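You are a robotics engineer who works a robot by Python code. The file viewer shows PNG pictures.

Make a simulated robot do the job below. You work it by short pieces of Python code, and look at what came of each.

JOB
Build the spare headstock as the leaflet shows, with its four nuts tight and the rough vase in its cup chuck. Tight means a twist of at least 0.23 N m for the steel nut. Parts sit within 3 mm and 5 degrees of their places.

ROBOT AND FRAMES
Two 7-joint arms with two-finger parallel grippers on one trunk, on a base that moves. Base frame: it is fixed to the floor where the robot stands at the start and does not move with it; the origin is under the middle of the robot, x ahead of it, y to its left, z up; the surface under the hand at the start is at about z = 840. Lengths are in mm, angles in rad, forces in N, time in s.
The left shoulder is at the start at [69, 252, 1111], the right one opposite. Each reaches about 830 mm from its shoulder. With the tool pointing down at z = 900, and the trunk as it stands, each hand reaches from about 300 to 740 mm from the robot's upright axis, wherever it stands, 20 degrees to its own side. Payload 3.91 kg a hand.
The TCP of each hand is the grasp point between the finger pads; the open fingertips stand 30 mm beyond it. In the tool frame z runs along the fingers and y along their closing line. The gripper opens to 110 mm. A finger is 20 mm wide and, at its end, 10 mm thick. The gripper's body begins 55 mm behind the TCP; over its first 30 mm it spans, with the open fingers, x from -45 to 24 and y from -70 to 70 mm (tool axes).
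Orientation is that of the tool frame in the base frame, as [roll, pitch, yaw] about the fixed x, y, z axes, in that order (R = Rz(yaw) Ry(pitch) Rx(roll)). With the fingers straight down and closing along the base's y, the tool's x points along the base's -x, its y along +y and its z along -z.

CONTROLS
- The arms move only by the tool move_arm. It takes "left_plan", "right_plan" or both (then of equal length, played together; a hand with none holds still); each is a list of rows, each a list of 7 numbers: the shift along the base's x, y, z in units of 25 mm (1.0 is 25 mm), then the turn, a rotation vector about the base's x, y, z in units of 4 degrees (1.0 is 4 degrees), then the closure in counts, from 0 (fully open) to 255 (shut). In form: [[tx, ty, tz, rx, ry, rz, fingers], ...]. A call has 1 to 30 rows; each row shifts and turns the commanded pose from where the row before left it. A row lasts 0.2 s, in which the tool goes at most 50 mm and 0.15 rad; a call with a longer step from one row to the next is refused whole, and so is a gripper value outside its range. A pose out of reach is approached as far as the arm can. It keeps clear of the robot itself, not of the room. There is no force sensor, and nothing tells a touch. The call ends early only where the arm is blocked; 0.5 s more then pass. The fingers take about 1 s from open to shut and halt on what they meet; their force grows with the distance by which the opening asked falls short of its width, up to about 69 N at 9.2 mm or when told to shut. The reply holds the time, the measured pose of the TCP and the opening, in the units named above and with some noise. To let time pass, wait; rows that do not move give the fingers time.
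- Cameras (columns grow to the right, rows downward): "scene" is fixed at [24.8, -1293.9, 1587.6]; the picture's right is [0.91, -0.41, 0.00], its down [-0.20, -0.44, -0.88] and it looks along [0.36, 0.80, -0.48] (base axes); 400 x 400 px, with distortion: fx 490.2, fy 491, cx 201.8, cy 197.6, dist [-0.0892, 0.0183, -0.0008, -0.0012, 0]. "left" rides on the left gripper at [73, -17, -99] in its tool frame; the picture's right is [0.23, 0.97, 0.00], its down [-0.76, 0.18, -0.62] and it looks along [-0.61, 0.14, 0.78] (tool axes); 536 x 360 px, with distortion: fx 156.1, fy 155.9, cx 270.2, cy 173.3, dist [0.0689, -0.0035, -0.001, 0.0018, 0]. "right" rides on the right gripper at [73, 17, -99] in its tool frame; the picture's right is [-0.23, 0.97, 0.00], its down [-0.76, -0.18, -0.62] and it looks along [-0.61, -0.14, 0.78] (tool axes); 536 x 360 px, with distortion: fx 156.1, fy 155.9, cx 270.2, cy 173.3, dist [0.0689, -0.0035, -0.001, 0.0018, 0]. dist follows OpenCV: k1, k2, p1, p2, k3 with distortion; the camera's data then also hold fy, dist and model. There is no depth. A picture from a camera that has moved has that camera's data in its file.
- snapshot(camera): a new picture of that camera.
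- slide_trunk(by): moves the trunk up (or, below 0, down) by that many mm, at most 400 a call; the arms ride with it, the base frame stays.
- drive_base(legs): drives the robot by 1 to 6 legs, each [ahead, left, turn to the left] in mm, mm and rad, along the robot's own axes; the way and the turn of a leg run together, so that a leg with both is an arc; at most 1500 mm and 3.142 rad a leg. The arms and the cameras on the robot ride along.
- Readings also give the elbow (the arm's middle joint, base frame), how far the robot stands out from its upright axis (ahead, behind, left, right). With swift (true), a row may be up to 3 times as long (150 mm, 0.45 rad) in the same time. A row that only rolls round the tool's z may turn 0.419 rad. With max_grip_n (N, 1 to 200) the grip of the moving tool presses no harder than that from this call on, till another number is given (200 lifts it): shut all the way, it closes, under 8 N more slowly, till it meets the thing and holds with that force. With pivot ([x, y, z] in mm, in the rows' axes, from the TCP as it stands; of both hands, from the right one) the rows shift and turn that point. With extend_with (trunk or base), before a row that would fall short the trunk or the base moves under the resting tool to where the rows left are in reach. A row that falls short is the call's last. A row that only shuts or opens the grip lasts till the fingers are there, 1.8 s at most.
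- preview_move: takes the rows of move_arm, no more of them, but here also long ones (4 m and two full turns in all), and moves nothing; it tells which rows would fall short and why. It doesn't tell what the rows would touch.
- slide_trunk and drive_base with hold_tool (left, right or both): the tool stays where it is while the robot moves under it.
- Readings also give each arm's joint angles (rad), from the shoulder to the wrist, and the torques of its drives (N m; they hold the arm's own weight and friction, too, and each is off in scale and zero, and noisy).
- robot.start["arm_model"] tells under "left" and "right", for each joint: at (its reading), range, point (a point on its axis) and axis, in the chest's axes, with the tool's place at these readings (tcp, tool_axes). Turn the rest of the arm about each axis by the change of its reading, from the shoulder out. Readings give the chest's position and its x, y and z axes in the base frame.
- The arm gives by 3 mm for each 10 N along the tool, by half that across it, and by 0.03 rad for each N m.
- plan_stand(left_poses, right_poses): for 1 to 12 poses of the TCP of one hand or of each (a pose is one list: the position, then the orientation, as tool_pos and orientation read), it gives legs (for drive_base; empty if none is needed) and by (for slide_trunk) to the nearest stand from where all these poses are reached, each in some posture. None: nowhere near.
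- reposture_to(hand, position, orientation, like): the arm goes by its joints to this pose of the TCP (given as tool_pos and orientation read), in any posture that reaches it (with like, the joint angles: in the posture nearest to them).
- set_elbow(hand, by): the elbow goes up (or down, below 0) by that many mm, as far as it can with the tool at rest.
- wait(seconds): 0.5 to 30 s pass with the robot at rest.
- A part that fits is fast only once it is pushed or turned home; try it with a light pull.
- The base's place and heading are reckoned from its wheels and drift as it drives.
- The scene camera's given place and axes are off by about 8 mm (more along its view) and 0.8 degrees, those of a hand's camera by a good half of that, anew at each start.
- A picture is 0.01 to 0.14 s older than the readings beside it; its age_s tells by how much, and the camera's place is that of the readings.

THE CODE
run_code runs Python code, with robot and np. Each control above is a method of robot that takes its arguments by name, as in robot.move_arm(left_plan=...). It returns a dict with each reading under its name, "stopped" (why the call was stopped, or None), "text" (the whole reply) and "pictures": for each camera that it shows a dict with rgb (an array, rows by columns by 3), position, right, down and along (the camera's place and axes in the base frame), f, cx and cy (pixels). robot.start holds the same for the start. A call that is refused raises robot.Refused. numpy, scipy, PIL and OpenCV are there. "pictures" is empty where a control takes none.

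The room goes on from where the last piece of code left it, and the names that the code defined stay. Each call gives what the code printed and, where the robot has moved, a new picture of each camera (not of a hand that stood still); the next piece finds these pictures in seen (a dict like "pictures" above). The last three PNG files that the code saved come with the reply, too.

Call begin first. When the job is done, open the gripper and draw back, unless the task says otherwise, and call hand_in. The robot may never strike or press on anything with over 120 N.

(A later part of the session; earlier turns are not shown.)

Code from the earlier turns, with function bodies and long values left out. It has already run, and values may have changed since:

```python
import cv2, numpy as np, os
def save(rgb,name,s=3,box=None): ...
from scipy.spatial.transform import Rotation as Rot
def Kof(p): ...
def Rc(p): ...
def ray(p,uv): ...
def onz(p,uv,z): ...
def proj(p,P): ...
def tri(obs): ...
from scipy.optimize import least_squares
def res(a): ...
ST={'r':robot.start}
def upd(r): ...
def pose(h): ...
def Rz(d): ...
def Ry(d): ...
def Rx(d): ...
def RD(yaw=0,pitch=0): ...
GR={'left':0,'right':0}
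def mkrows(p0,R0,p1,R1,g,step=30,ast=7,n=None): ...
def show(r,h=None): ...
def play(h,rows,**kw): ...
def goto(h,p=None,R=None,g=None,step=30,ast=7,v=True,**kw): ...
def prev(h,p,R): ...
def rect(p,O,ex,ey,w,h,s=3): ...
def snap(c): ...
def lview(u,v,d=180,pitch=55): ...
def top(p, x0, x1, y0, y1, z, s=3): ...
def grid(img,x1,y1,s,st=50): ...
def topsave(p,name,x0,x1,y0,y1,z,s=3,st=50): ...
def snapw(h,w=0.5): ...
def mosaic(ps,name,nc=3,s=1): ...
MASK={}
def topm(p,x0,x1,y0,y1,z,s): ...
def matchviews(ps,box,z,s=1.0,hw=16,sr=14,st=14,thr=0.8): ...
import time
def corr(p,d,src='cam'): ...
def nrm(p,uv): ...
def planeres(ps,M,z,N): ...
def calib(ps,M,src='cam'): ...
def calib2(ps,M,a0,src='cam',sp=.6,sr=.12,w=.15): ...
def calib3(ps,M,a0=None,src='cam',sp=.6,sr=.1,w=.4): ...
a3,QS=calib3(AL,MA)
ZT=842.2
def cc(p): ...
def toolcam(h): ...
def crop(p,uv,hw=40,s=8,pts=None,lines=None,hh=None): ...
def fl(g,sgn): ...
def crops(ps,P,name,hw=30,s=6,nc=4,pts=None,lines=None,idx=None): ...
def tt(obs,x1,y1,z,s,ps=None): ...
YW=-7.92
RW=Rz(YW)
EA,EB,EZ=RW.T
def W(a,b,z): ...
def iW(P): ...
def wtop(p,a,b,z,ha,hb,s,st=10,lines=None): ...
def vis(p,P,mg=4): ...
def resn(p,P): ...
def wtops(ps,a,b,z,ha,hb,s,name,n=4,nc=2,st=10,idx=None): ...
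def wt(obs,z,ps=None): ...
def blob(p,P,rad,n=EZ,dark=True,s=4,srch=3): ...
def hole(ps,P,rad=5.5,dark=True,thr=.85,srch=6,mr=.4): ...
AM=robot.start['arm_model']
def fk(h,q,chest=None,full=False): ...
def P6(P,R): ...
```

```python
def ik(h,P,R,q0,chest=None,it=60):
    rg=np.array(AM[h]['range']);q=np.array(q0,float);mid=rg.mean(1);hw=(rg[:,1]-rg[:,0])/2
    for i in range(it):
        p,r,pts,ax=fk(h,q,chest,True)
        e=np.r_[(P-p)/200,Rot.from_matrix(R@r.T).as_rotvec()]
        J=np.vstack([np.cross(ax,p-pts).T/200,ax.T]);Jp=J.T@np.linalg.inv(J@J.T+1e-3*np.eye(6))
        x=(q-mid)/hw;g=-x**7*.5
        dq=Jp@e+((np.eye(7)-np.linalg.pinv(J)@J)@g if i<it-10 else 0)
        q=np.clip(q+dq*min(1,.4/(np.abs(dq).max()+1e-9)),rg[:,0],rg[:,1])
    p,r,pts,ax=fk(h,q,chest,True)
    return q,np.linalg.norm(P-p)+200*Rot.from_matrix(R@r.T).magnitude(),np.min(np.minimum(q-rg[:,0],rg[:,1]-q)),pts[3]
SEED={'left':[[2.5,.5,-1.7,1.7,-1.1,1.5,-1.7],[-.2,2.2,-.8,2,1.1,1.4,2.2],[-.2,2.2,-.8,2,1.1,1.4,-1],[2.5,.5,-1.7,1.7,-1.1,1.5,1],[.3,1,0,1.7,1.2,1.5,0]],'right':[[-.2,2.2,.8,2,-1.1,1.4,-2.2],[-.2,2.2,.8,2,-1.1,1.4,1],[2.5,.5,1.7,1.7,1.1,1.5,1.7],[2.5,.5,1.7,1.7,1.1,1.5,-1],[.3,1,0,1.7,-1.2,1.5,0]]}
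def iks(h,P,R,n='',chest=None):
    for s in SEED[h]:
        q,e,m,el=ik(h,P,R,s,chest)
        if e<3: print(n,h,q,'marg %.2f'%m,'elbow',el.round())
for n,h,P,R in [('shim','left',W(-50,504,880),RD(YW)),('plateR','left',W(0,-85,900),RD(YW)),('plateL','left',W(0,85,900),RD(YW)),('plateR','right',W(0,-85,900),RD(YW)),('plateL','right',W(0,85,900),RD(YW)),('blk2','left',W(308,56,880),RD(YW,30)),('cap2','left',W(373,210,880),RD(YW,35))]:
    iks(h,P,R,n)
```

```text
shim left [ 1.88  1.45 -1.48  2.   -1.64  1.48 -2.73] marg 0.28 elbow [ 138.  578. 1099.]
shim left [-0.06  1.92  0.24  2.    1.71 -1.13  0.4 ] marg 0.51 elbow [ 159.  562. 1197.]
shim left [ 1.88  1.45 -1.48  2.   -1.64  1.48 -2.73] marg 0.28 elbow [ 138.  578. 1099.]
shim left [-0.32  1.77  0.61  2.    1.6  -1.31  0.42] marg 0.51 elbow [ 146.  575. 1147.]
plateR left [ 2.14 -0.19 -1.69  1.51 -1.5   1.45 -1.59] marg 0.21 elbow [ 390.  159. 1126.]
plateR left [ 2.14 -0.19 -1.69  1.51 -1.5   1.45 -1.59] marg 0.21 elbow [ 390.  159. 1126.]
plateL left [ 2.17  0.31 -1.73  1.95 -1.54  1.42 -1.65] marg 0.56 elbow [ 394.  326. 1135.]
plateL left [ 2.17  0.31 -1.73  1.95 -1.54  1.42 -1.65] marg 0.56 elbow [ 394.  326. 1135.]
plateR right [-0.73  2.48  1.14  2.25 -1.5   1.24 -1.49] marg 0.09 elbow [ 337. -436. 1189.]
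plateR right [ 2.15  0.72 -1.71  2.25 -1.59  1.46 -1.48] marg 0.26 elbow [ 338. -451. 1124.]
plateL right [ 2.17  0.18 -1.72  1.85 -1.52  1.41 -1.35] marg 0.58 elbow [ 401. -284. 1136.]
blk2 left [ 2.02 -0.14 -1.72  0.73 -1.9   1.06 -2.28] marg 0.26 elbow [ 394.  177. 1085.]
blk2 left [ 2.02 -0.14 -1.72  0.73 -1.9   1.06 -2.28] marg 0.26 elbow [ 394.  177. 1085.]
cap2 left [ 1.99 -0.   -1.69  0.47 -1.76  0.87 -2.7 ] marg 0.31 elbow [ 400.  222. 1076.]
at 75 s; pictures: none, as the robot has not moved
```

```python
CMD={h:pose(h) for h in('left','right')}
def err(h):
    p,R=pose(h);return (p-CMD[h][0])@RW,np.degrees(Rot.from_matrix(R@CMD[h][1].T).as_rotvec())@RW
def rep(h,tag=''):
    r=ST['r'];e=err(h);print(tag,h[0],iW(pose(h)[0]).round(1),'err',e[0].round(1),e[1].round(2),'gap',r[h+'_finger_gap'],'q',np.round(r[h+'_joint angles'],2),'tq',r[h+'_joint torques'],('STOP '+str(r['stopped'])) if r['stopped'] else '')
def go(h,p=None,R=None,g=None,step=30,ast=7,v=True,n=None,**kw):
    p0,R0=CMD[h]
    if p is None:p=p0
    if R is None:R=R0
    if g is not None: GR[h]=g
    r=play(h,mkrows(p0,R0,p,R,GR[h],step,ast,n),**kw)
    CMD[h]=(np.array(p,float),R)
    if v or r['stopped']: rep(h)
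    if r['stopped']:
        CMD[h]=pose(h);raise RuntimeError(r['stopped'])
    return r
def cnt(gap): return float(np.clip(255*(1-gap/110),0,255))
def grip(h,gap,v=True,**kw): return go(h,g=cnt(gap),v=v,**kw)
go('left',W(60,200,1080),RD(85));go('left',W(0,100,1050),RD(YW))
for P in [W(0,60,1030),W(10,40,1020),W(0,20,1030),W(0,20,1020),W(0,20,1019),W(0,20,1018)]:go('left',P)
grip('left',50);grip('left',20);grip('left',0)
```

```text
l [  60.6  200.2 1080.6] err [0.6 0.2 0.6] [-0.12  0.14  0.06] gap 109.8 q [ 2.45  0.55 -1.57  1.74 -1.22  1.7  -0.45] tq [17.38, -0.38, 7.72, -2.33, 0.03, -0.12, 0.19] 
 l [  -0.1  100.7 1051.3] err [-0.1  0.7  1.3] [-0.15  0.11 -0.14] gap 109.8 q [ 2.32  0.36 -1.43  1.9  -1.28  1.7  -1.71] tq [17.99, 1.12, 8.42, -2.1, 0.24, 0.06, 0.13] 
 l [  -0.9   59.4 1030.2] err [-0.9 -0.6  0.2] [-0.03  0.23 -0.14] gap 109.8 q [ 2.29  0.24 -1.46  1.84 -1.32  1.67 -1.65] tq [16.65, 1.62, 8.3, -1.45, 0.09, -0.08, 0.1] 
 l [   9.4   38.3 1022.1] err [-0.6 -1.7  2.1] [-0.03  0.23 -0.25] gap 109.8 q [ 2.27  0.18 -1.47  1.78 -1.35  1.66 -1.66] tq [17.37, 2.17, 8.04, -1.68, 0.0, -0.1, 0.12] 
 l [  -1.1   19.5 1030.9] err [-1.1 -0.5  0.9] [-0.03  0.11 -0.14] gap 109.8 q [ 2.29  0.12 -1.46  1.76 -1.33  1.66 -1.62] tq [16.99, 2.47, 8.32, -1.69, 0.04, -0.07, 0.11] 
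 l [   0.    18.8 1021.5] err [ 0.  -1.2  1.5] [-0.15  0.11 -0.14] gap 109.8 q [ 2.28  0.13 -1.47  1.77 -1.35  1.65 -1.62] tq [16.96, 1.38, 8.3, -1.8, 0.11, -0.09, 0.17] 
 l [  -0.6   18.5 1019.9] err [-0.6 -1.5  0.9] [-0.15  0.11 -0.25] gap 109.8 q [ 2.28  0.13 -1.47  1.77 -1.35  1.65 -1.62] tq [16.97, 2.02, 8.18, -1.66, 0.07, -0.06, 0.21] 
 l [  -0.7   19.1 1020.5] err [-0.7 -0.9  2.5] [-0.15  0.11 -0.25] gap 109.8 q [ 2.27  0.13 -1.47  1.77 -1.35  1.65 -1.62] tq [16.77, 2.02, 7.85, -1.61, 0.05, -0.11, 0.19] 
 l [  -0.8   19.2 1020.4] err [-0.8 -0.8  2.4] [-0.15  0.11 -0.25] gap 50.3 q [ 2.27  0.13 -1.47  1.77 -1.35  1.65 -1.62] tq [17.24, 1.74, 8.41, -1.87, 0.13, 0.03, 0.16] 
 l [  -0.8   19.2 1020.4] err [-0.8 -0.8  2.4] [-0.15  0.11 -0.25] gap 20.0 q [ 2.27  0.13 -1.47  1.77 -1.35  1.65 -1.62] tq [17.01, 1.39, 8.27, -1.56, 0.11, -0.03, 0.15] 
 l [  -0.8   19.2 1020.4] err [-0.8 -0.8  2.4] [-0.15  0.11 -0.25] gap 0.0 q [ 2.27  0.13 -1.47  1.77 -1.35  1.65 -1.62] tq [17.27, 1.42, 8.1, -1.43, 0.08, 0.05, 0.15]
at 88 s; pictures: scene, left
```

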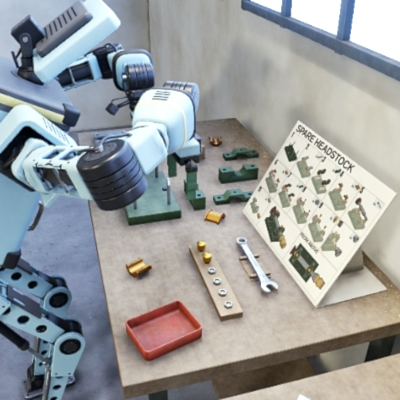

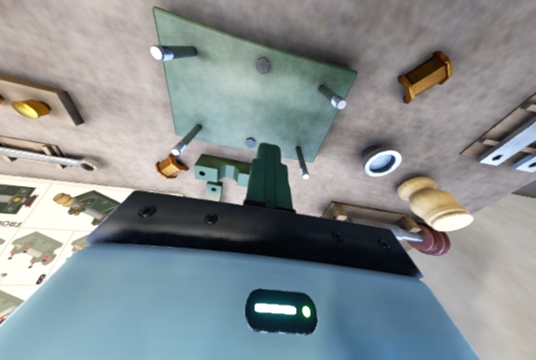

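```python
def bp(p,box,z):
    a0,a1,b0,b1=box
    f=lambda q:rect(q,W(a1,b1,z),-EB,-EA,b1-b0,a1-a0,1)
    q=dict(p);q['rgb']=p.get('mask',MASK[p['hand']])
    g=cv2.cvtColor(f(p),cv2.COLOR_RGB2GRAY).astype(np.float32)
    g=np.log(g+20);g=cv2.GaussianBlur(g,(0,0),1.0)-cv2.GaussianBlur(g,(0,0),6)
    return g,cv2.erode((f(q)>250).astype(np.uint8),np.ones((35,35),np.uint8))>0
BOX={ZT:(-170,440,-600,580),870.2:(-80,80,-130,130)}
REF={z:[bp(p,b,z) for p in QS] for z,b in BOX.items()}
def gmask(h,gap):
    m=MASK[h].copy()
    if gap<105:
        q=toolcam(h)
        for sg in(-1,1):
            pts=np.array([[x,sg*(gap/2+y),z] for x in(-12,12) for y in(-2,20) for z in(-55,32)])
            cv2.fillConvexPoly(m,cv2.convexHull(proj(q,pts).astype(np.int32)),0)
    return m
def loc(p,v=True,hw=13,sr=4,st=12,thr=.72):
    q=cc(p);q['mask']=gmask(p['hand'],p['gap']);X=[];U=[]
    for z,box in BOX.items():
        g,m=bp(q,box,z);H,Wd=g.shape
        for vv in range(20,H-20,st):
            for u in range(20,Wd-20,st):
                if not m[vv,u]:continue
                P=W(box[1]-vv,box[3]-u,z)
                if np.linalg.norm(P-q['position'])>400:continue
                if z==ZT and abs(box[1]-vv)<90 and abs(box[3]-u)<140: continue
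                b=g[vv-hw-sr:vv+hw+sr+1,u-hw-sr:u+hw+sr+1]
                if b.std()>.02:continue
                D=[]
                for (rg,rm),rp in zip(REF[z],QS):
                    if not rm[vv,u] or np.linalg.norm(P-rp['position'])>420:continue
                    a=rg[vv-hw:vv+hw+1,u-hw:u+hw+1]
                    if a.std()>.02:continue
                    c=cv2.matchTemplate(b,a,cv2.TM_CCOEFF_NORMED);_,mx,_,(a1,b1)=cv2.minMaxLoc(c)
                    if mx<thr or min(a1,b1)<1 or max(a1,b1)>2*sr-1:continue
                    D.append((a1-sr+.5*(c[b1,a1-1]-c[b1,a1+1])/(c[b1,a1-1]-2*mx+c[b1,a1+1]),b1-sr+.5*(c[b1-1,a1]-c[b1+1,a1])/(c[b1-1,a1]-2*mx+c[b1+1,a1])))
                if D:
                    du,dv=np.median(D,0);X.append(P);U.append(W(box[1]-vv-dv,box[3]-u-du,z))
    if len(X)<10: print('loc: few',len(X));return tl(q)
    X=np.array(X);d=np.array(U)-q['position']
    def f(b):
        dd=d@Rot.from_rotvec(b[3:]/57.296).as_matrix().T;o=q['position']+b[:3]
        r=((o+dd*((X[:,2]-o[2])/dd[:,2])[:,None])-X)[:,:2].ravel()/sg
        return np.r_[np.sign(r)*np.sqrt(np.log1p(r*r))*.7,b/np.array([.7]*3+[.08]*3)]
    b=np.zeros(6)
    for sg in(1,.3): s=least_squares(f,b);b=s.x
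    q['position']=q['position']+b[:3];q['right'],q['down'],q['along']=(Rot.from_rotvec(b[3:]/57.296).as_matrix()@Rc(q)).T
    tl(q)
    if v: print('loc n',len(X),'corr',b,'tool',iW(q['vp']),'vis-cmd',(q['vp']-CMD[p['hand']][0])@RW,np.degrees(Rot.from_matrix(q['vR']@CMD[p['hand']][1].T).as_rotvec())@RW,'vis-read',(q['vp']-q['tp'])@RW)
    return q
def tl(q):
    t=toolcam(q['hand']);q['vR']=Rc(q)@Rc(t).T;q['vp']=q['position']-q['vR']@t['position'];return q
def look(h,v=True): return loc(snapw(h),v)
t=time.time()
for P in [W(0,20,1000),W(0,20,999),W(1,20,999),W(1,21,999),W(0,20,1000),W(0,20,960)]:
    go('left',P,v=False);q=look('left')
print(time.time()-t)
```

```text
loc n 129 corr [-0.74  1.41 -0.29 -0.09  0.04  0.09] tool [  -0.99   20.49 1001.49] vis-cmd [-0.99  0.49  1.49] [-0.19  0.14 -0.11] vis-read [-0.46  1.41 -0.01]
loc n 135 corr [ 0.41  0.75 -0.18 -0.13 -0.04  0.1 ] tool [  -1.32   20.46 1000.52] vis-cmd [-1.32  0.46  1.52] [-0.19  0.12 -0.04] vis-read [-0.91  0.05  0.62]
loc n 138 corr [ 0.37  1.    0.11 -0.17 -0.04  0.2 ] tool [  -0.08   21.29 1000.59] vis-cmd [-1.08  1.29  1.59] [-0.2   0.14 -0.03] vis-read [-0.16  1.52  0.49]
loc n 140 corr [ 0.62  1.41 -0.36 -0.05 -0.01  0.12] tool [   0.01   22.21 1000.46] vis-cmd [-0.99  1.21  1.46] [-0.2   0.09 -0.03] vis-read [0.01 1.14 0.76]
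loc n 140 corr [ 0.65  0.99 -1.1  -0.13  0.02  0.11] tool [  -1.37   21.01 1001.86] vis-cmd [-1.37  1.01  1.86] [-0.19  0.07 -0.02] vis-read [-0.39  1.59 -0.24]
loc n 93 corr [ 0.77 -0.08 -0.12 -0.03  0.03  0.04] tool [ -0.84  20.56 961.69] vis-cmd [-0.84  0.56  1.69] [-0.14  0.11 -0.14] vis-read [-0.15  1.1   0.39]
16.909920930862427
at 94 s; pictures: scene, left
```

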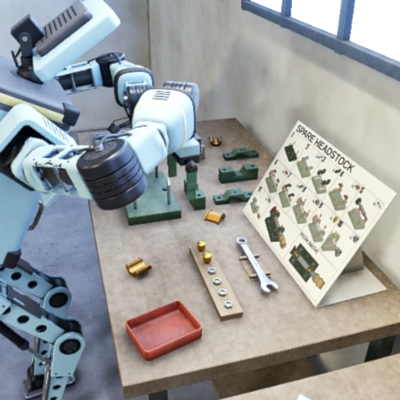

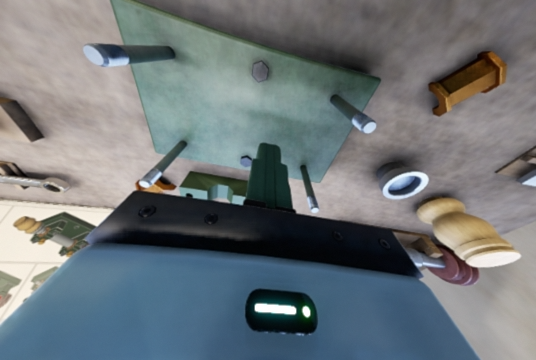

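```python
def adj(h,dp,dr=(0,0,0)):
    CMD[h]=(CMD[h][0]+RW@np.array(dp,float),Rot.from_rotvec(RW@np.radians(dr)).as_matrix()@CMD[h][1])
adj('left',(-1.1,.8,1.6),(-.18,.11,-.06))
go('left',W(0,0,960),RD(YW));go('left',W(0,0,905),step=10)
for z in (903,901,900,899,898,897,896,895):
    go('left',W(0,0,z))
    p=snapw('left');print('   cam z',iW(tl(cc(p))['vp']))
    if pose('left')[0][2]-z>2.2:break
go('left',W(0,0,930),step=10)
```

```text
l [  0.4  -0.8 960.5] err [ 0.4 -0.8  0.5] [-0.03  0.23 -0.14] gap 0.0 q [ 2.19  0.07 -1.57  1.75 -1.46  1.56 -1.6 ] tq [16.82, 1.33, 8.38, -0.7, 0.07, -0.06, 0.18] 
 l [ -0.7  -1.8 904.6] err [-0.7 -1.8 -0.4] [-0.03  0.23 -0.25] gap 0.0 q [ 2.1   0.07 -1.65  1.76 -1.56  1.49 -1.59] tq [17.17, 0.41, 8.23, -0.14, 0.12, -0.08, 0.2] 
 l [  0.5  -0.1 902.2] err [ 0.5 -0.1 -0.8] [-0.15  0.11 -0.25] gap 0.0 q [ 2.1   0.07 -1.65  1.76 -1.56  1.49 -1.59] tq [17.13, 0.19, 8.28, -0.88, 0.02, -0.05, 0.17] 
   cam z [ -0.26  -0.98 902.13]
 l [  1.7   0.  901.1] err [1.7 0.  0.1] [-0.15  0.11 -0.25] gap 0.0 q [ 2.09  0.07 -1.65  1.76 -1.56  1.49 -1.59] tq [17.18, 0.11, 8.04, -0.62, 0.04, -0.11, 0.11] 
   cam z [ -0.77   0.1  900.64]
 l [  0.2  -0.2 900.3] err [ 0.2 -0.2  0.3] [-0.15  0.11 -0.25] gap 0.0 q [ 2.09  0.07 -1.65  1.76 -1.57  1.48 -1.59] tq [16.94, 0.15, 8.22, -0.61, 0.02, -0.12, 0.11] 
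   cam z [  0.96   0.81 900.65]
 l [  0.2  -0.2 900.3] err [ 0.2 -0.2  1.3] [-0.15  0.11 -0.25] gap 0.0 q [ 2.09  0.07 -1.66  1.76 -1.57  1.48 -1.59] tq [16.04, 0.08, 7.24, -0.28, -0.02, -0.19, 0.16] 
   cam z [  0.94   0.79 900.61]
 l [  0.2  -0.2 900.3] err [ 0.2 -0.2  2.3] [-0.15  0.   -0.25] gap 0.0 q [ 2.09  0.07 -1.66  1.76 -1.57  1.48 -1.59] tq [15.32, 0.0, 6.6, -0.2, -0.06, -0.25, 0.17] 
   cam z [  1.     0.8  900.66]
 l [  0.9   1.  929.7] err [ 0.9  1.  -0.3] [-0.15  0.11 -0.25] gap 0.0 q [ 2.13  0.07 -1.61  1.76 -1.52  1.53 -1.59] tq [17.63, 0.63, 8.48, -0.8, 0.23, 0.06, 0.12]
at 102 s; pictures: scene, left
```

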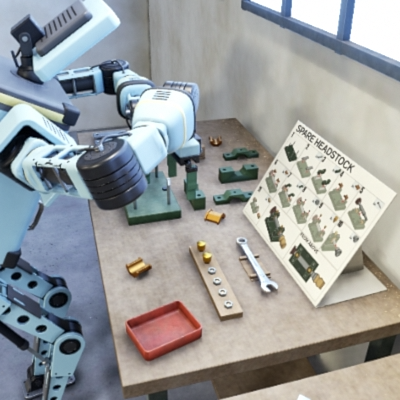

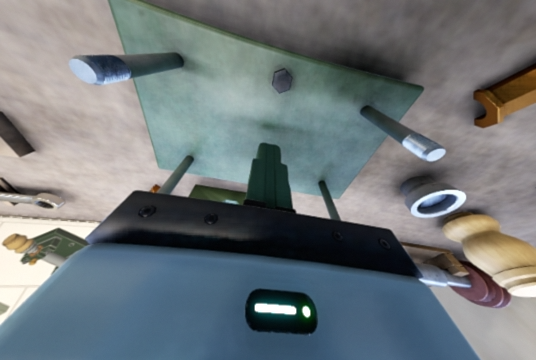

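```python
go('left',W(0,0,1020),g=cnt(58));go('left',W(-50,434,1020));go('left',W(-50,434,930))
q1=look('left');go('left',W(-20,470,930));q2=look('left')
PS=[QS[11],QS[12],QS[20],q1,q2]
HS=[hole(PS,W(a,b,861),5.5,thr=.8) for b in(434,504) for a in(-2,-98)]
wtops([q1,q2],-50,468,861,75,75,5,'a.png',idx=[0,1])
```

```text
l [   0.2   -1.  1020.1] err [ 0.2 -1.   0.1] [ 0.26 -0.17 -0.25] gap 58.1 q [ 2.3   0.06 -1.48  1.71 -1.34  1.65 -1.61] tq [16.52, 1.56, 7.83, -2.08, 0.11, 0.05, 0.08] 
 l [ -48.2  432.3 1019.7] err [ 1.8 -1.7 -0.3] [ 0.15  0.17 -0.19] gap 58.1 q [ 2.18  1.31 -1.35  2.1  -1.39  1.83 -2.47] tq [11.46, -1.17, 7.27, -0.99, 0.0, 0.1, 0.14] 
 l [-49.2 433.6 928.9] err [ 0.8 -0.4 -1.1] [ 0.21  0.29 -0.19] gap 58.1 q [ 2.05  1.35 -1.5   2.15 -1.55  1.62 -2.49] tq [10.69, 1.25, 8.09, -0.3, 0.16, 0.0, 0.19] 
loc n 25 corr [ 0.59 -0.61  0.91 -0.03 -0.05  0.02] tool [-48.04 432.32 929.96] vis-cmd [ 1.96 -1.68 -0.04] [ 0.2   0.24 -0.1 ] vis-read [ 1.05 -1.12  0.76]
 l [-19.  470.  930.1] err [1.  0.  0.1] [ 0.21  0.29 -0.19] gap 58.1 q [ 2.04  1.32 -1.49  1.98 -1.56  1.62 -2.63] tq [11.81, 1.3, 8.01, 0.02, 0.02, -0.08, 0.16] 
loc n 55 corr [ 0.65 -0.29  0.29 -0.03 -0.02  0.01] tool [-18.68 468.45 930.04] vis-cmd [ 1.32 -1.55  0.04] [ 0.24  0.25 -0.14] vis-read [ 0.44 -1.36  0.14]
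hole [ -2.48 433.77 860.77] 4 maxres 0.4
hole [-98.33 433.76 859.99] 5 maxres 0.2
hole [ -2.44 503.91 860.76] 3 maxres 0.1
hole [-98.45 503.66 860.38] 4 maxres 0.2
a.png [0, 1] [array([-124.,  418., 1032.]), array([ -95.,  454., 1032.])]
at 110 s; pictures: scene, left, a.png
```

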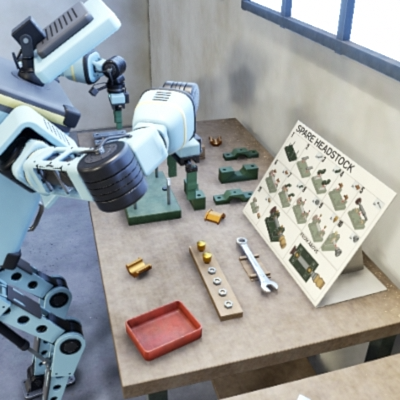

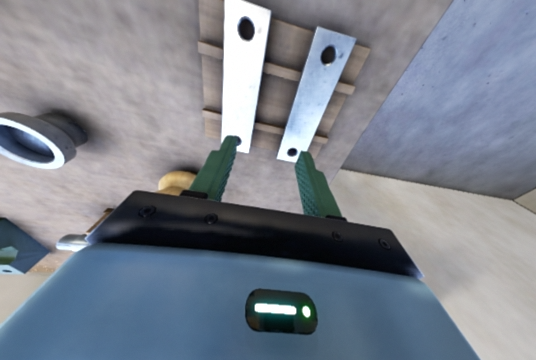

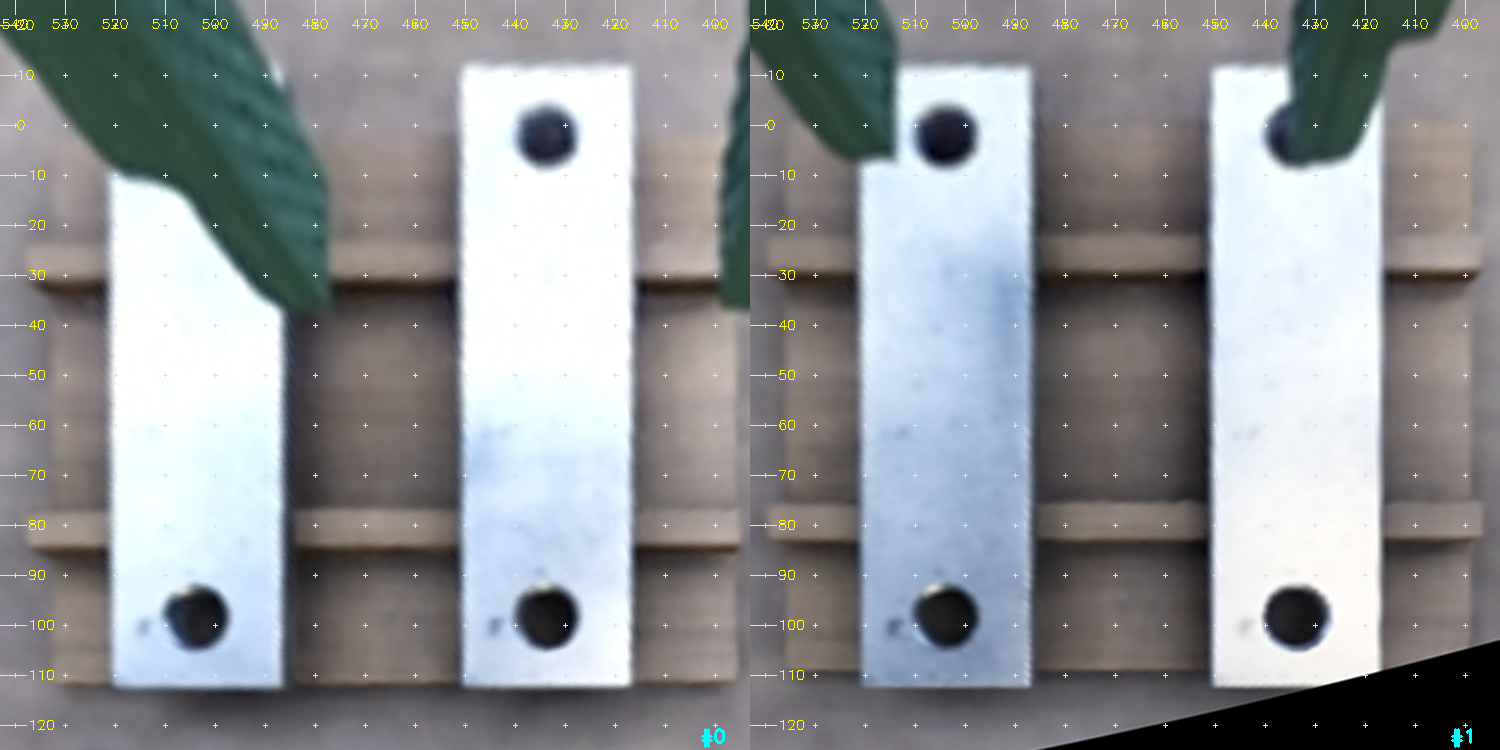

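```python
def sync(q,f=1.0):
    h=q['hand'];p,R=CMD[h]
    CMD[h]=(p+f*(q['vp']-p),Rot.from_rotvec(f*Rot.from_matrix(q['vR']@R.T).as_rotvec()).as_matrix()@R)
adj('left',(1.6,-1.6,0),(.2,.25,-.12))
go('left',W(-50.4,433.8,930),RD(YW));go('left',W(-50.4,433.8,883.5),step=10)
qa=look('left')
r=go('left',g=255,max_grip_n=50)
go('left',W(-50.4,433.8,925),step=10)
qb=look('left')
def ttop(q,z=23,ha=80,hb=40,s=6):
    t=toolcam(q['hand']);t['rgb']=q['rgb']
    return grid(rect(t,np.array([-ha,hb,z]),np.array([0,-1.,0]),np.array([1.,0,0]),2*hb,2*ha,s),ha,hb,s,10)
mosaic([ttop(qa),ttop(qb)],'a.png',2)
```

```text
l [-51.1 434.1 930.3] err [-0.7  0.3  0.3] [-0.26 -0.34 -0.19] gap 58.1 q [ 2.03  1.37 -1.47  2.16 -1.56  1.61 -2.49] tq [10.04, 0.8, 7.76, -0.53, 0.23, -0.04, 0.06] 
 l [-51.9 435.3 884.3] err [-1.5  1.5  0.8] [-0.32 -0.23 -0.19] gap 58.1 q [ 1.93  1.37 -1.52  2.15 -1.65  1.5  -2.5 ] tq [10.27, 1.95, 7.44, 0.75, 0.03, -0.08, 0.19] 
loc n 13 corr [ 1.15 -0.43  0.5  -0.02 -0.04  0.03] tool [-51.47 434.11 884.02] vis-cmd [-1.07  0.31  0.52] [-0.26 -0.23 -0.11] vis-read [ 0.57 -0.94 -0.28]
 l [-52.  435.  884.4] err [-1.6  1.2  0.9] [-0.26 -0.23 -0.19] gap 34.3 q [ 1.93  1.37 -1.52  2.15 -1.65  1.5  -2.49] tq [10.54, 2.08, 7.34, 0.21, 0.05, -0.05, 0.11] 
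 l [-51.3 434.7 925. ] err [-0.9  0.9  0. ] [-0.26 -0.34 -0.19] gap 34.3 q [ 1.99  1.37 -1.45  2.16 -1.57  1.6  -2.49] tq [11.17, 0.85, 8.55, -0.4, 0.16, 0.03, 0.12] 
loc n 21 corr [ 0.42 -0.53  0.86 -0.06 -0.04  0.01] tool [-50.94 433.57 924.93] vis-cmd [-0.54 -0.23 -0.07] [-0.28 -0.27 -0.17] vis-read [ 0.24 -1.09  0.23]
at 116 s; pictures: scene, left, a.png
```

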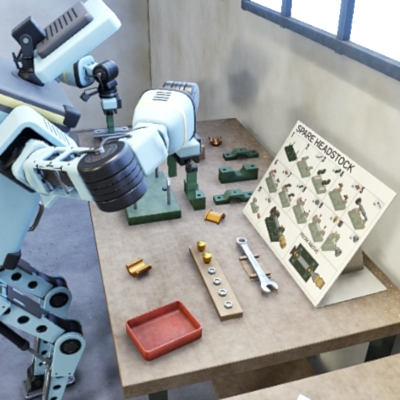

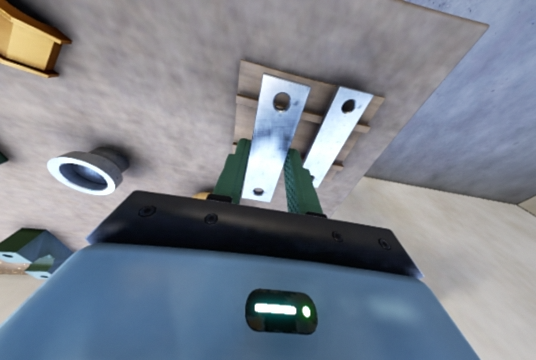

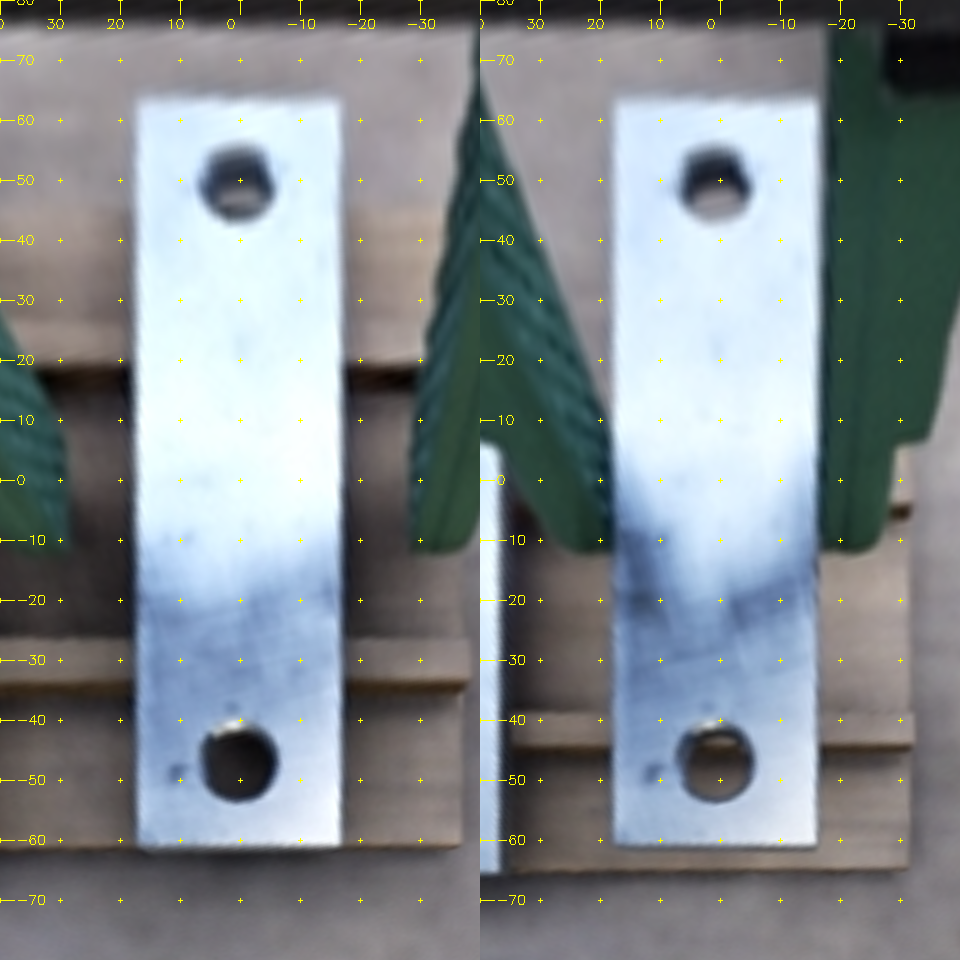

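```python
SA,SB,SZ=47.7,84.7,953.
go('left',W(-50.4,433.8,1030));go('left',W(-1.2,-SB-.9,1030));go('left',W(-1.2,-SB-.9,984),step=12)
q=look('left')
def circ(c,r,ex=EA,ey=EB,n=33):
    t=np.linspace(0,2*np.pi,n)[:,None];return np.array(c)+r*(np.cos(t)*ex+np.sin(t)*ey)
def studview(q,b,z,name='a.png'):
    ims=[]
    for a in(SA,-SA):
        ims.append(crop(q,proj(q,W(a,b,z))[0],28,10,lines=[circ(W(a,b,z),6.35),circ(W(a,b,SZ),4)]))
    mosaic(ims,name,2)
studview(q,-SB,q['vp'][2]-23)
```

```text
l [ -51.4  434.5 1029.5] err [-1.   0.7 -0.5] [-0.32 -0.34 -0.19] gap 34.3 q [ 2.15  1.32 -1.3   2.1  -1.37  1.85 -2.47] tq [11.04, -0.87, 8.02, -1.27, 0.03, 0.05, 0.13] 
 l [  -2.3  -87.7 1030.3] err [-1.1 -2.1  0.3] [-0.03 -0.23 -0.31] gap 34.3 q [ 2.26 -0.2  -1.43  1.46 -1.4   1.7  -1.6 ] tq [16.65, 3.52, 9.53, -1.26, 0.02, -0.12, 0.17] 
 l [ -2.1 -86.1 981.6] err [-0.9 -0.5 -2.4] [-0.03 -0.23 -0.31] gap 34.3 q [ 2.19 -0.19 -1.5   1.5  -1.46  1.63 -1.59] tq [17.29, 2.24, 9.19, -1.2, 0.07, 0.01, 0.23] 
loc n 112 corr [ 0.87 -0.04  0.1  -0.08 -0.1   0.09] tool [ -2.72 -85.15 983.22] vis-cmd [-1.52  0.45 -0.78] [-0.11 -0.27 -0.09] vis-read [-0.67  0.98  1.22]
at 123 s; pictures: scene, left, a.png
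```

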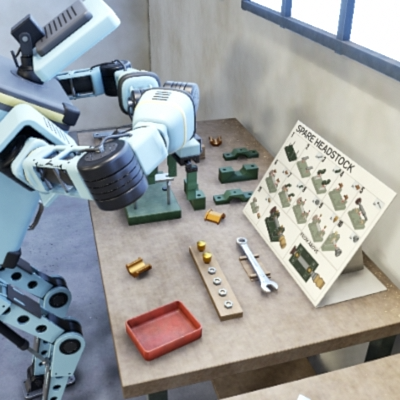

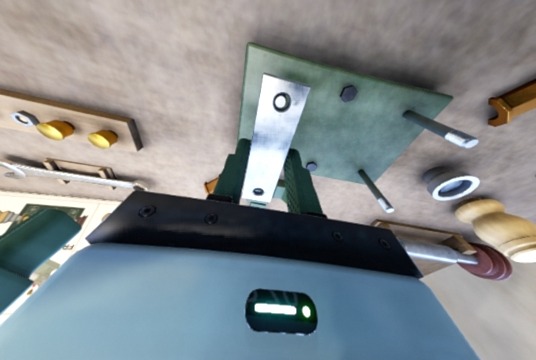

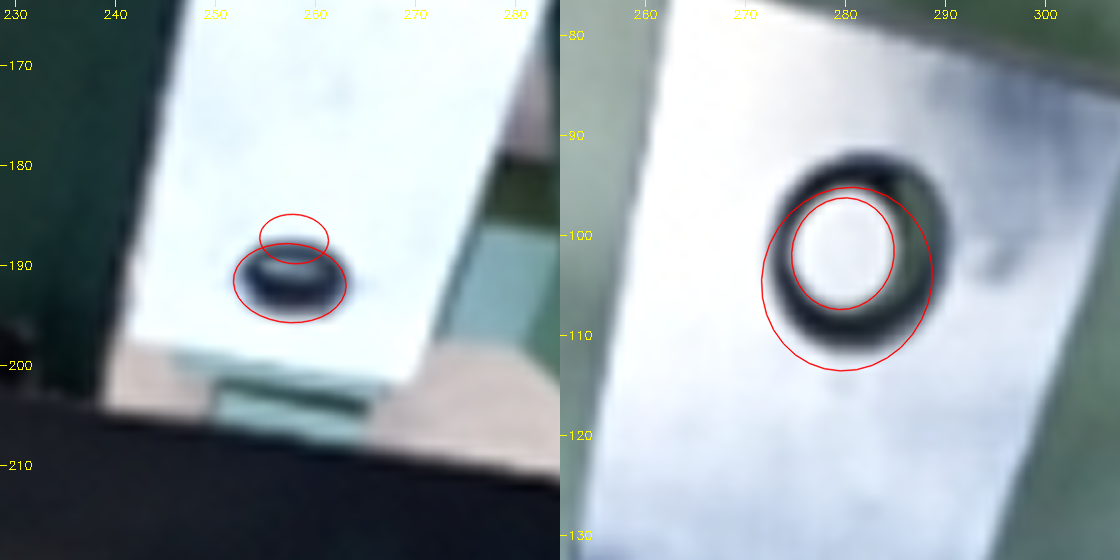

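```python
def wrench(h,tq0):
    r=ST['r'];p,R,pts,ax=fk(h,r[h+'_joint angles'],full=True)
    J=np.vstack([np.cross(ax,p-pts).T/1000,ax.T]);d=-(np.array(r[h+'_joint torques'])-tq0)
    sg=np.array([.3,.4,.25,.25,.07,.06,.04]);pr=np.array([20,20,20,.5,.5,.5])
    A=np.vstack([J.T/sg[:,None],np.diag(1/pr)]);x=np.linalg.lstsq(A,np.r_[d/sg,np.zeros(6)],rcond=None)[0]
    return np.r_[x[:3]@RW,x[3:]@RW]
def tq(h): return np.array(ST['r'][h+'_joint torques'])
def push(h,d,dist,st=2,fmax=8,emax=3.,v=True,R=None,**kw):
    d=np.array(d,float);p0=CMD[h][0].copy();n=int(np.ceil(dist/st-1e-6));t0=None;dw=d@RW
    for i in range(1,n+1):
        go(h,p0+d*min(i*st,dist),v=False,**kw)
        if t0 is None:t0=tq(h)
        w=wrench(h,t0);e=err(h)
        if v: print(' ',iW(CMD[h][0]).round(1),'err',e[0].round(1),e[1].round(1),'F',w[:3].round(1),'M',w[3:].round(2))
        if -w[:3]@dw>fmax or -e[0]@dw>emax: print('  contact');return False
    return True
sync(q);go('left',W(-1.1,-SB-.9,982),RD(YW));q=look('left');studview(q,-SB,q['vp'][2]-23)
ok=push('left',-EZ,14,2)
q=look('left');studview(q,-SB,q['vp'][2]-23,'b.png')
```

```text
l [ -0.4 -86.  983. ] err [ 0.7 -0.4  1. ] [ 0.15  0.46 -0.02] gap 34.3 q [ 2.19 -0.19 -1.5   1.48 -1.46  1.63 -1.6 ] tq [17.05, 1.28, 8.87, -0.93, 0.02, -0.05, 0.12] 
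loc n 108 corr [-0.38  1.72 -0.53 -0.04 -0.01  0.09] tool [ -0.69 -85.82 982.3 ] vis-cmd [ 0.41 -0.22  0.3 ] [ 0.09  0.24 -0.07] vis-read [-0.14  0.21 -0.7 ]
  [ -1.1 -85.6 980. ] err [ 0.5 -0.7  0.9] [ 0.1  0.5 -0. ] F [0. 0. 0.] M [0. 0. 0.]
  [ -1.1 -85.6 978. ] err [ 0.5 -0.5  0.6] [ 0.1  0.5 -0. ] F [-1.4  1.8  0.6] M [-0.24 -0.2  -0.04]
  [ -1.1 -85.6 976. ] err [ 0.9 -0.7  0.4] [ 0.1  0.5 -0. ] F [-0.5  0.2 -0.2] M [ 0.04 -0.11 -0.03]
  [ -1.1 -85.6 974. ] err [ 1.  -1.1  0.2] [ 0.1  0.5 -0. ] F [0.1 0.5 0.7] M [-0.06  0.01 -0.05]
  [ -1.1 -85.6 972. ] err [-0.5 -0.3  0.7] [ 0.1  0.5 -0. ] F [ 0.1 -0.3  0.1] M [ 0.08 -0.03 -0.01]
  [ -1.1 -85.6 970. ] err [-0.4  0.1  0. ] [ 0.1  0.5 -0. ] F [-0.2  0.8  0.5] M [-0.12 -0.03  0.  ]
  [ -1.1 -85.6 968. ] err [ 1.  -0.7  0.2] [ 0.1  0.5 -0. ] F [0.4 0.2 0.4] M [-0.01  0.06 -0.02]
loc n 100 corr [ 0.04  0.32  0.   -0.22 -0.03  0.16] tool [ -0.81 -85.56 968.3 ] vis-cmd [0.29 0.04 0.3 ] [ 0.08  0.19 -0.06] vis-read [-0.7   0.71 -0.1 ]
at 128 s; pictures: scene, left, a.png, b.png
```

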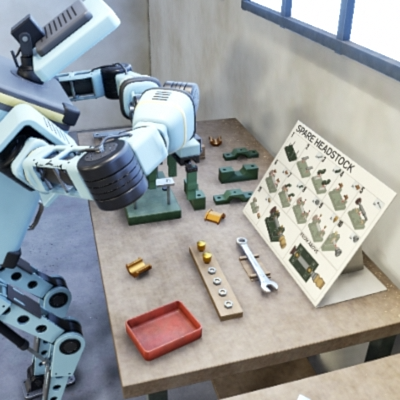

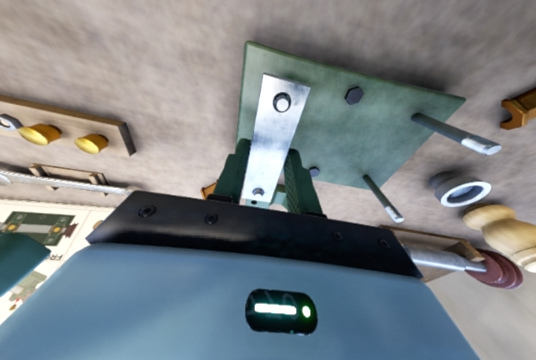

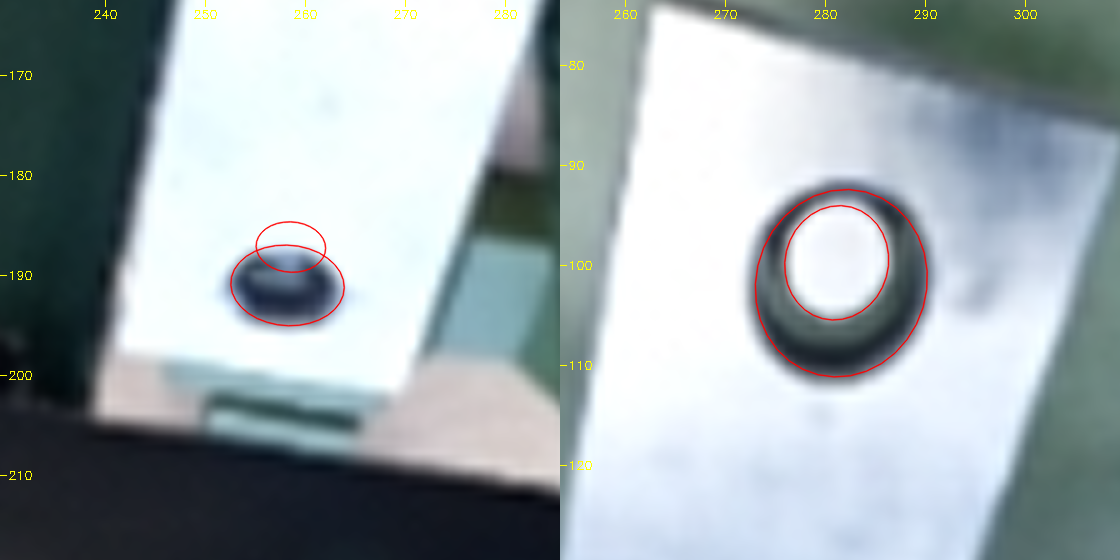

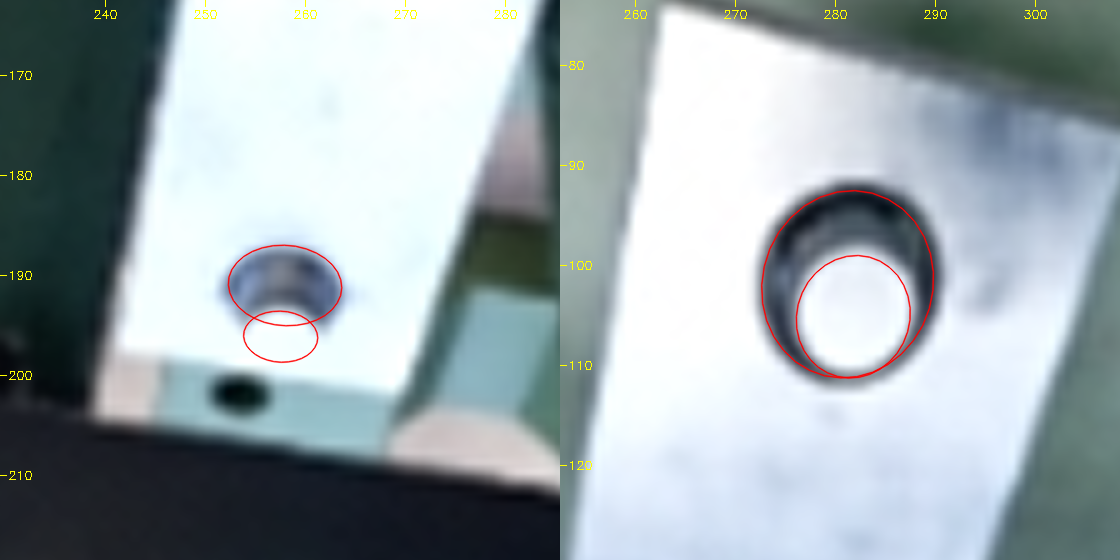

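```python
def sync(q,f=1.0,fr=.5):
    h=q['hand'];p,R=CMD[h]
    CMD[h]=(p+f*(q['vp']-p),Rot.from_rotvec(fr*Rot.from_matrix(q['vR']@R.T).as_rotvec()).as_matrix()@R)
ok=push('left',-EZ,66.5,9.5)
if ok:
    grip('left',56);q=look('left');save(q['rgb'],'a.png',2)
    go('left',W(-1.1,-SB-.9,1030),step=20)
    go('left',W(-50.4,503.8,1030));go('left',W(-50.4,503.8,920));q=look('left');sync(q)
    go('left',W(-50.4,503.8,884.5),RD(YW),step=10)
    go('left',g=255);go('left',W(-50.4,503.8,930),step=10)
    qb=look('left');mosaic([ttop(qb,24)],'b.png',1)
```

```text
[ -1.1 -85.6 958.5] err [-0.8 -0.1  0.1] [ 0.1  0.5 -0. ] F [0. 0. 0.] M [0. 0. 0.]
  [ -1.1 -85.6 949. ] err [1.5 0.3 0. ] [ 0.1  0.5 -0. ] F [-0.2  2.9 -0.6] M [-0.55 -0.06  0.03]
  [ -1.1 -85.6 939.5] err [ 0.6 -0.2  1.6] [ 0.1  0.5 -0. ] F [-0.3  1.5  0.1] M [-0.26  0.03  0.09]
  [ -1.1 -85.6 930. ] err [ 0.5 -1.1  0. ] [ 0.1  0.5 -0. ] F [0.  3.  0.1] M [-0.59  0.07  0.03]
  [ -1.1 -85.6 920.5] err [ 1.9  0.3 -0.3] [ 0.1  0.5 -0. ] F [ 1.4  2.2 -0.2] M [-0.4   0.29  0.06]
  [ -1.1 -85.6 911. ] err [ 1.2 -0.7  0.5] [ 0.1  0.5 -0. ] F [1.6 2.8 0. ] M [-0.52  0.31  0.08]
  [ -1.1 -85.6 901.5] err [ 0.3 -0.4  0.2] [ 0.1  0.3 -0. ] F [1.7 2.2 0.9] M [-0.35  0.36  0.04]
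 l [ -0.8 -86.  901.6] err [ 0.3 -0.4  0.1] [ 0.15  0.34 -0.02] gap 55.8 q [ 2.06 -0.19 -1.62  1.5  -1.57  1.52 -1.59] tq [17.04, -0.07, 8.33, -0.71, 0.23, 0.07, 0.14] 
loc n 54 corr [ 0.3   0.53 -1.24 -0.05 -0.06 -0.01] tool [ -0.09 -85.91 901.44] vis-cmd [ 1.01 -0.31 -0.06] [ 0.12  0.12 -0.07] vis-read [ 0.67  0.04 -0.16]
 l [  -1.3  -85.9 1031.9] err [-0.2 -0.3  1.9] [ 0.15  0.34 -0.14] gap 55.8 q [ 2.26 -0.2  -1.42  1.45 -1.4   1.71 -1.61] tq [16.37, 1.98, 7.82, -1.41, 0.12, -0.03, 0.21] 
 l [ -50.6  502.8 1030.2] err [-0.2 -1.   0.2] [ 0.03  0.34 -0.14] gap 55.8 q [ 2.05  1.4  -1.22  1.96 -1.45  1.88 -2.71] tq [10.34, 1.31, 7.8, -0.63, 0.02, 0.12, 0.23] 
 l [-51.7 502.5 921.7] err [-1.3 -1.3  1.7] [ 0.15  0.34 -0.02] gap 55.8 q [ 1.82  1.45 -1.32  2.01 -1.6   1.59 -2.72] tq [10.06, 3.78, 7.71, 0.21, 0.08, -0.07, 0.13] 
loc n 40 corr [ 0.89 -0.64  1.11 -0.07 -0.03  0.07] tool [-51.04 501.5  921.08] vis-cmd [-0.64 -2.3   1.08] [ 0.13  0.13 -0.09] vis-read [ 0.99 -0.9  -0.92]
 l [-50.4 505.1 883.5] err [ 0.   1.3 -1. ] [ 0.15  0.34 -0.02] gap 55.8 q [ 1.75  1.44 -1.36  1.99 -1.65  1.5  -2.73] tq [9.79, 4.06, 8.17, -0.15, 0.01, -0.02, 0.05] 
 l [-50.4 505.  883.5] err [ 0.   1.2 -1. ] [0.15 0.23 0.15] gap 33.8 q [ 1.75  1.44 -1.36  1.99 -1.65  1.5  -2.73] tq [10.34, 4.06, 7.95, 0.34, 0.09, 0.02, 0.23] 
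 l [-49.7 505.5 930.9] err [0.7 1.7 0.9] [0.15 0.23 0.15] gap 33.8 q [ 1.81  1.45 -1.28  2.   -1.58  1.62 -2.73] tq [10.63, 4.24, 8.72, 0.01, 0.09, -0.08, 0.17] 
loc n 42 corr [ 0.82 -0.22  0.96 -0.06 -0.04  0.07] tool [-49.75 504.57 929.87] vis-cmd [ 0.65  0.77 -0.13] [0.03 0.24 0.21] vis-read [-0.12 -0.99 -0.73]
at 145 s; pictures: scene, left, a.png, b.png
```

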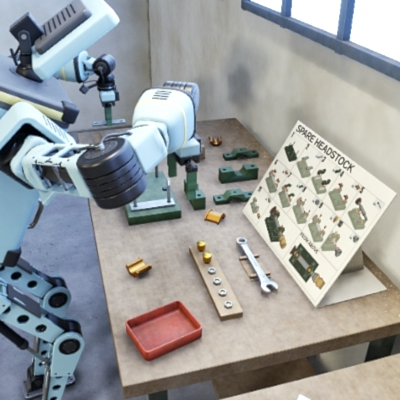

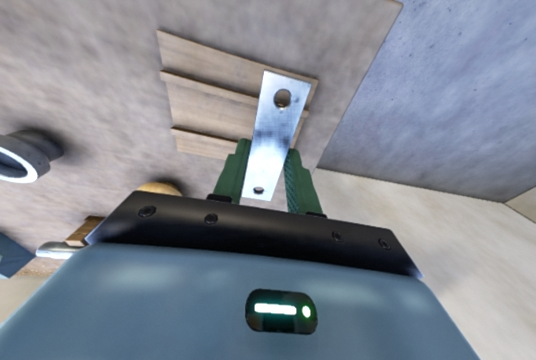

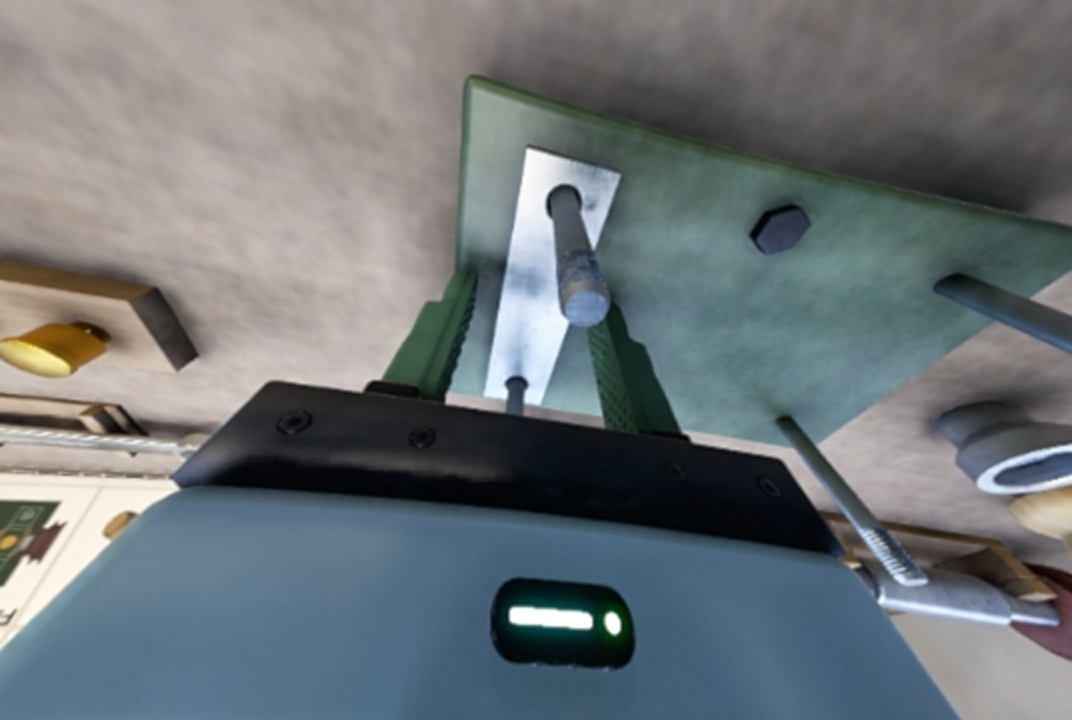

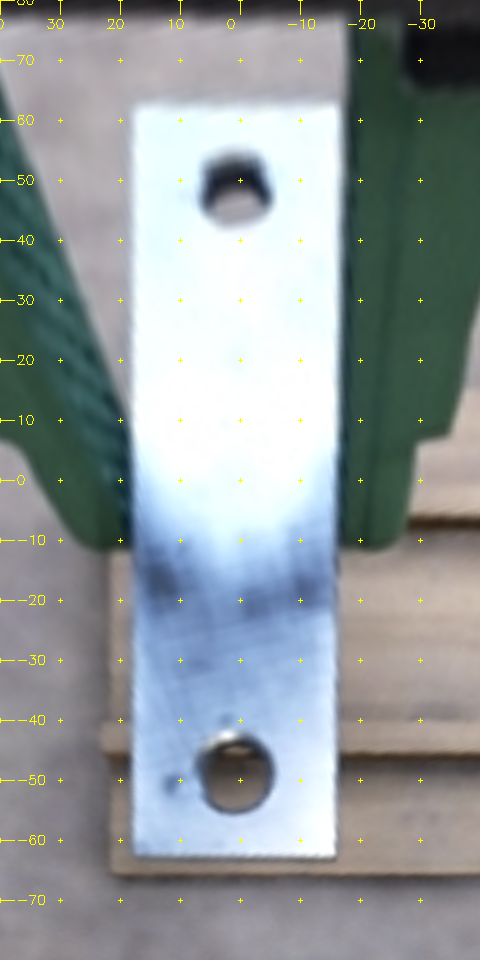

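```python
def align(h,P,R,n=2,tol=.45):
    go(h,P,R,step=12,v=False)
    for i in range(n+1):
        q=look(h)
        if np.linalg.norm(q['vp']-P)<tol or i==n: break
        sync(q,.85);go(h,P,R,v=False)
    return q
go('left',W(-50.4,503.8,1030));go('left',W(1,SB-.9,1030))
q=align('left',W(1,SB-.9,982.5),RD(YW));studview(q,SB,q['vp'][2]-22.7)
```

```text
l [ -49.5  504.4 1030. ] err [0.9 0.6 0. ] [0.03 0.23 0.15] gap 33.8 q [ 1.97  1.4  -1.15  1.95 -1.46  1.88 -2.71] tq [11.28, 1.35, 9.11, -0.83, -0.01, 0.04, 0.14] 
 l [   1.4   85.9 1028.9] err [ 0.4  2.1 -1.1] [0.03 0.23 0.21] gap 33.8 q [ 2.22  0.31 -1.4   1.89 -1.37  1.73 -1.66] tq [18.17, 1.4, 9.22, -1.35, 0.21, 0.06, 0.09] 
loc n 73 corr [ 1.01  1.11 -0.74 -0.03 -0.11 -0.08] tool [  1.36  86.13 981.99] vis-cmd [ 0.36  2.33 -0.51] [-0.04  0.13  0.15] vis-read [-0.51  0.18  0.79]
loc n 73 corr [ 0.33  0.77  0.43 -0.12 -0.08  0.02] tool [  0.67  83.4  982.35] vis-cmd [-0.33 -0.4  -0.15] [-0.    0.07  0.14] vis-read [ 0.66  0.74 -0.05]
loc n 73 corr [ 0.37  0.62  0.39 -0.1  -0.09  0.01] tool [  0.71  83.39 982.33] vis-cmd [-0.29 -0.41 -0.17] [0.01 0.07 0.15] vis-read [0.73 0.53 0.03]
at 154 s; pictures: scene, left, a.png
```

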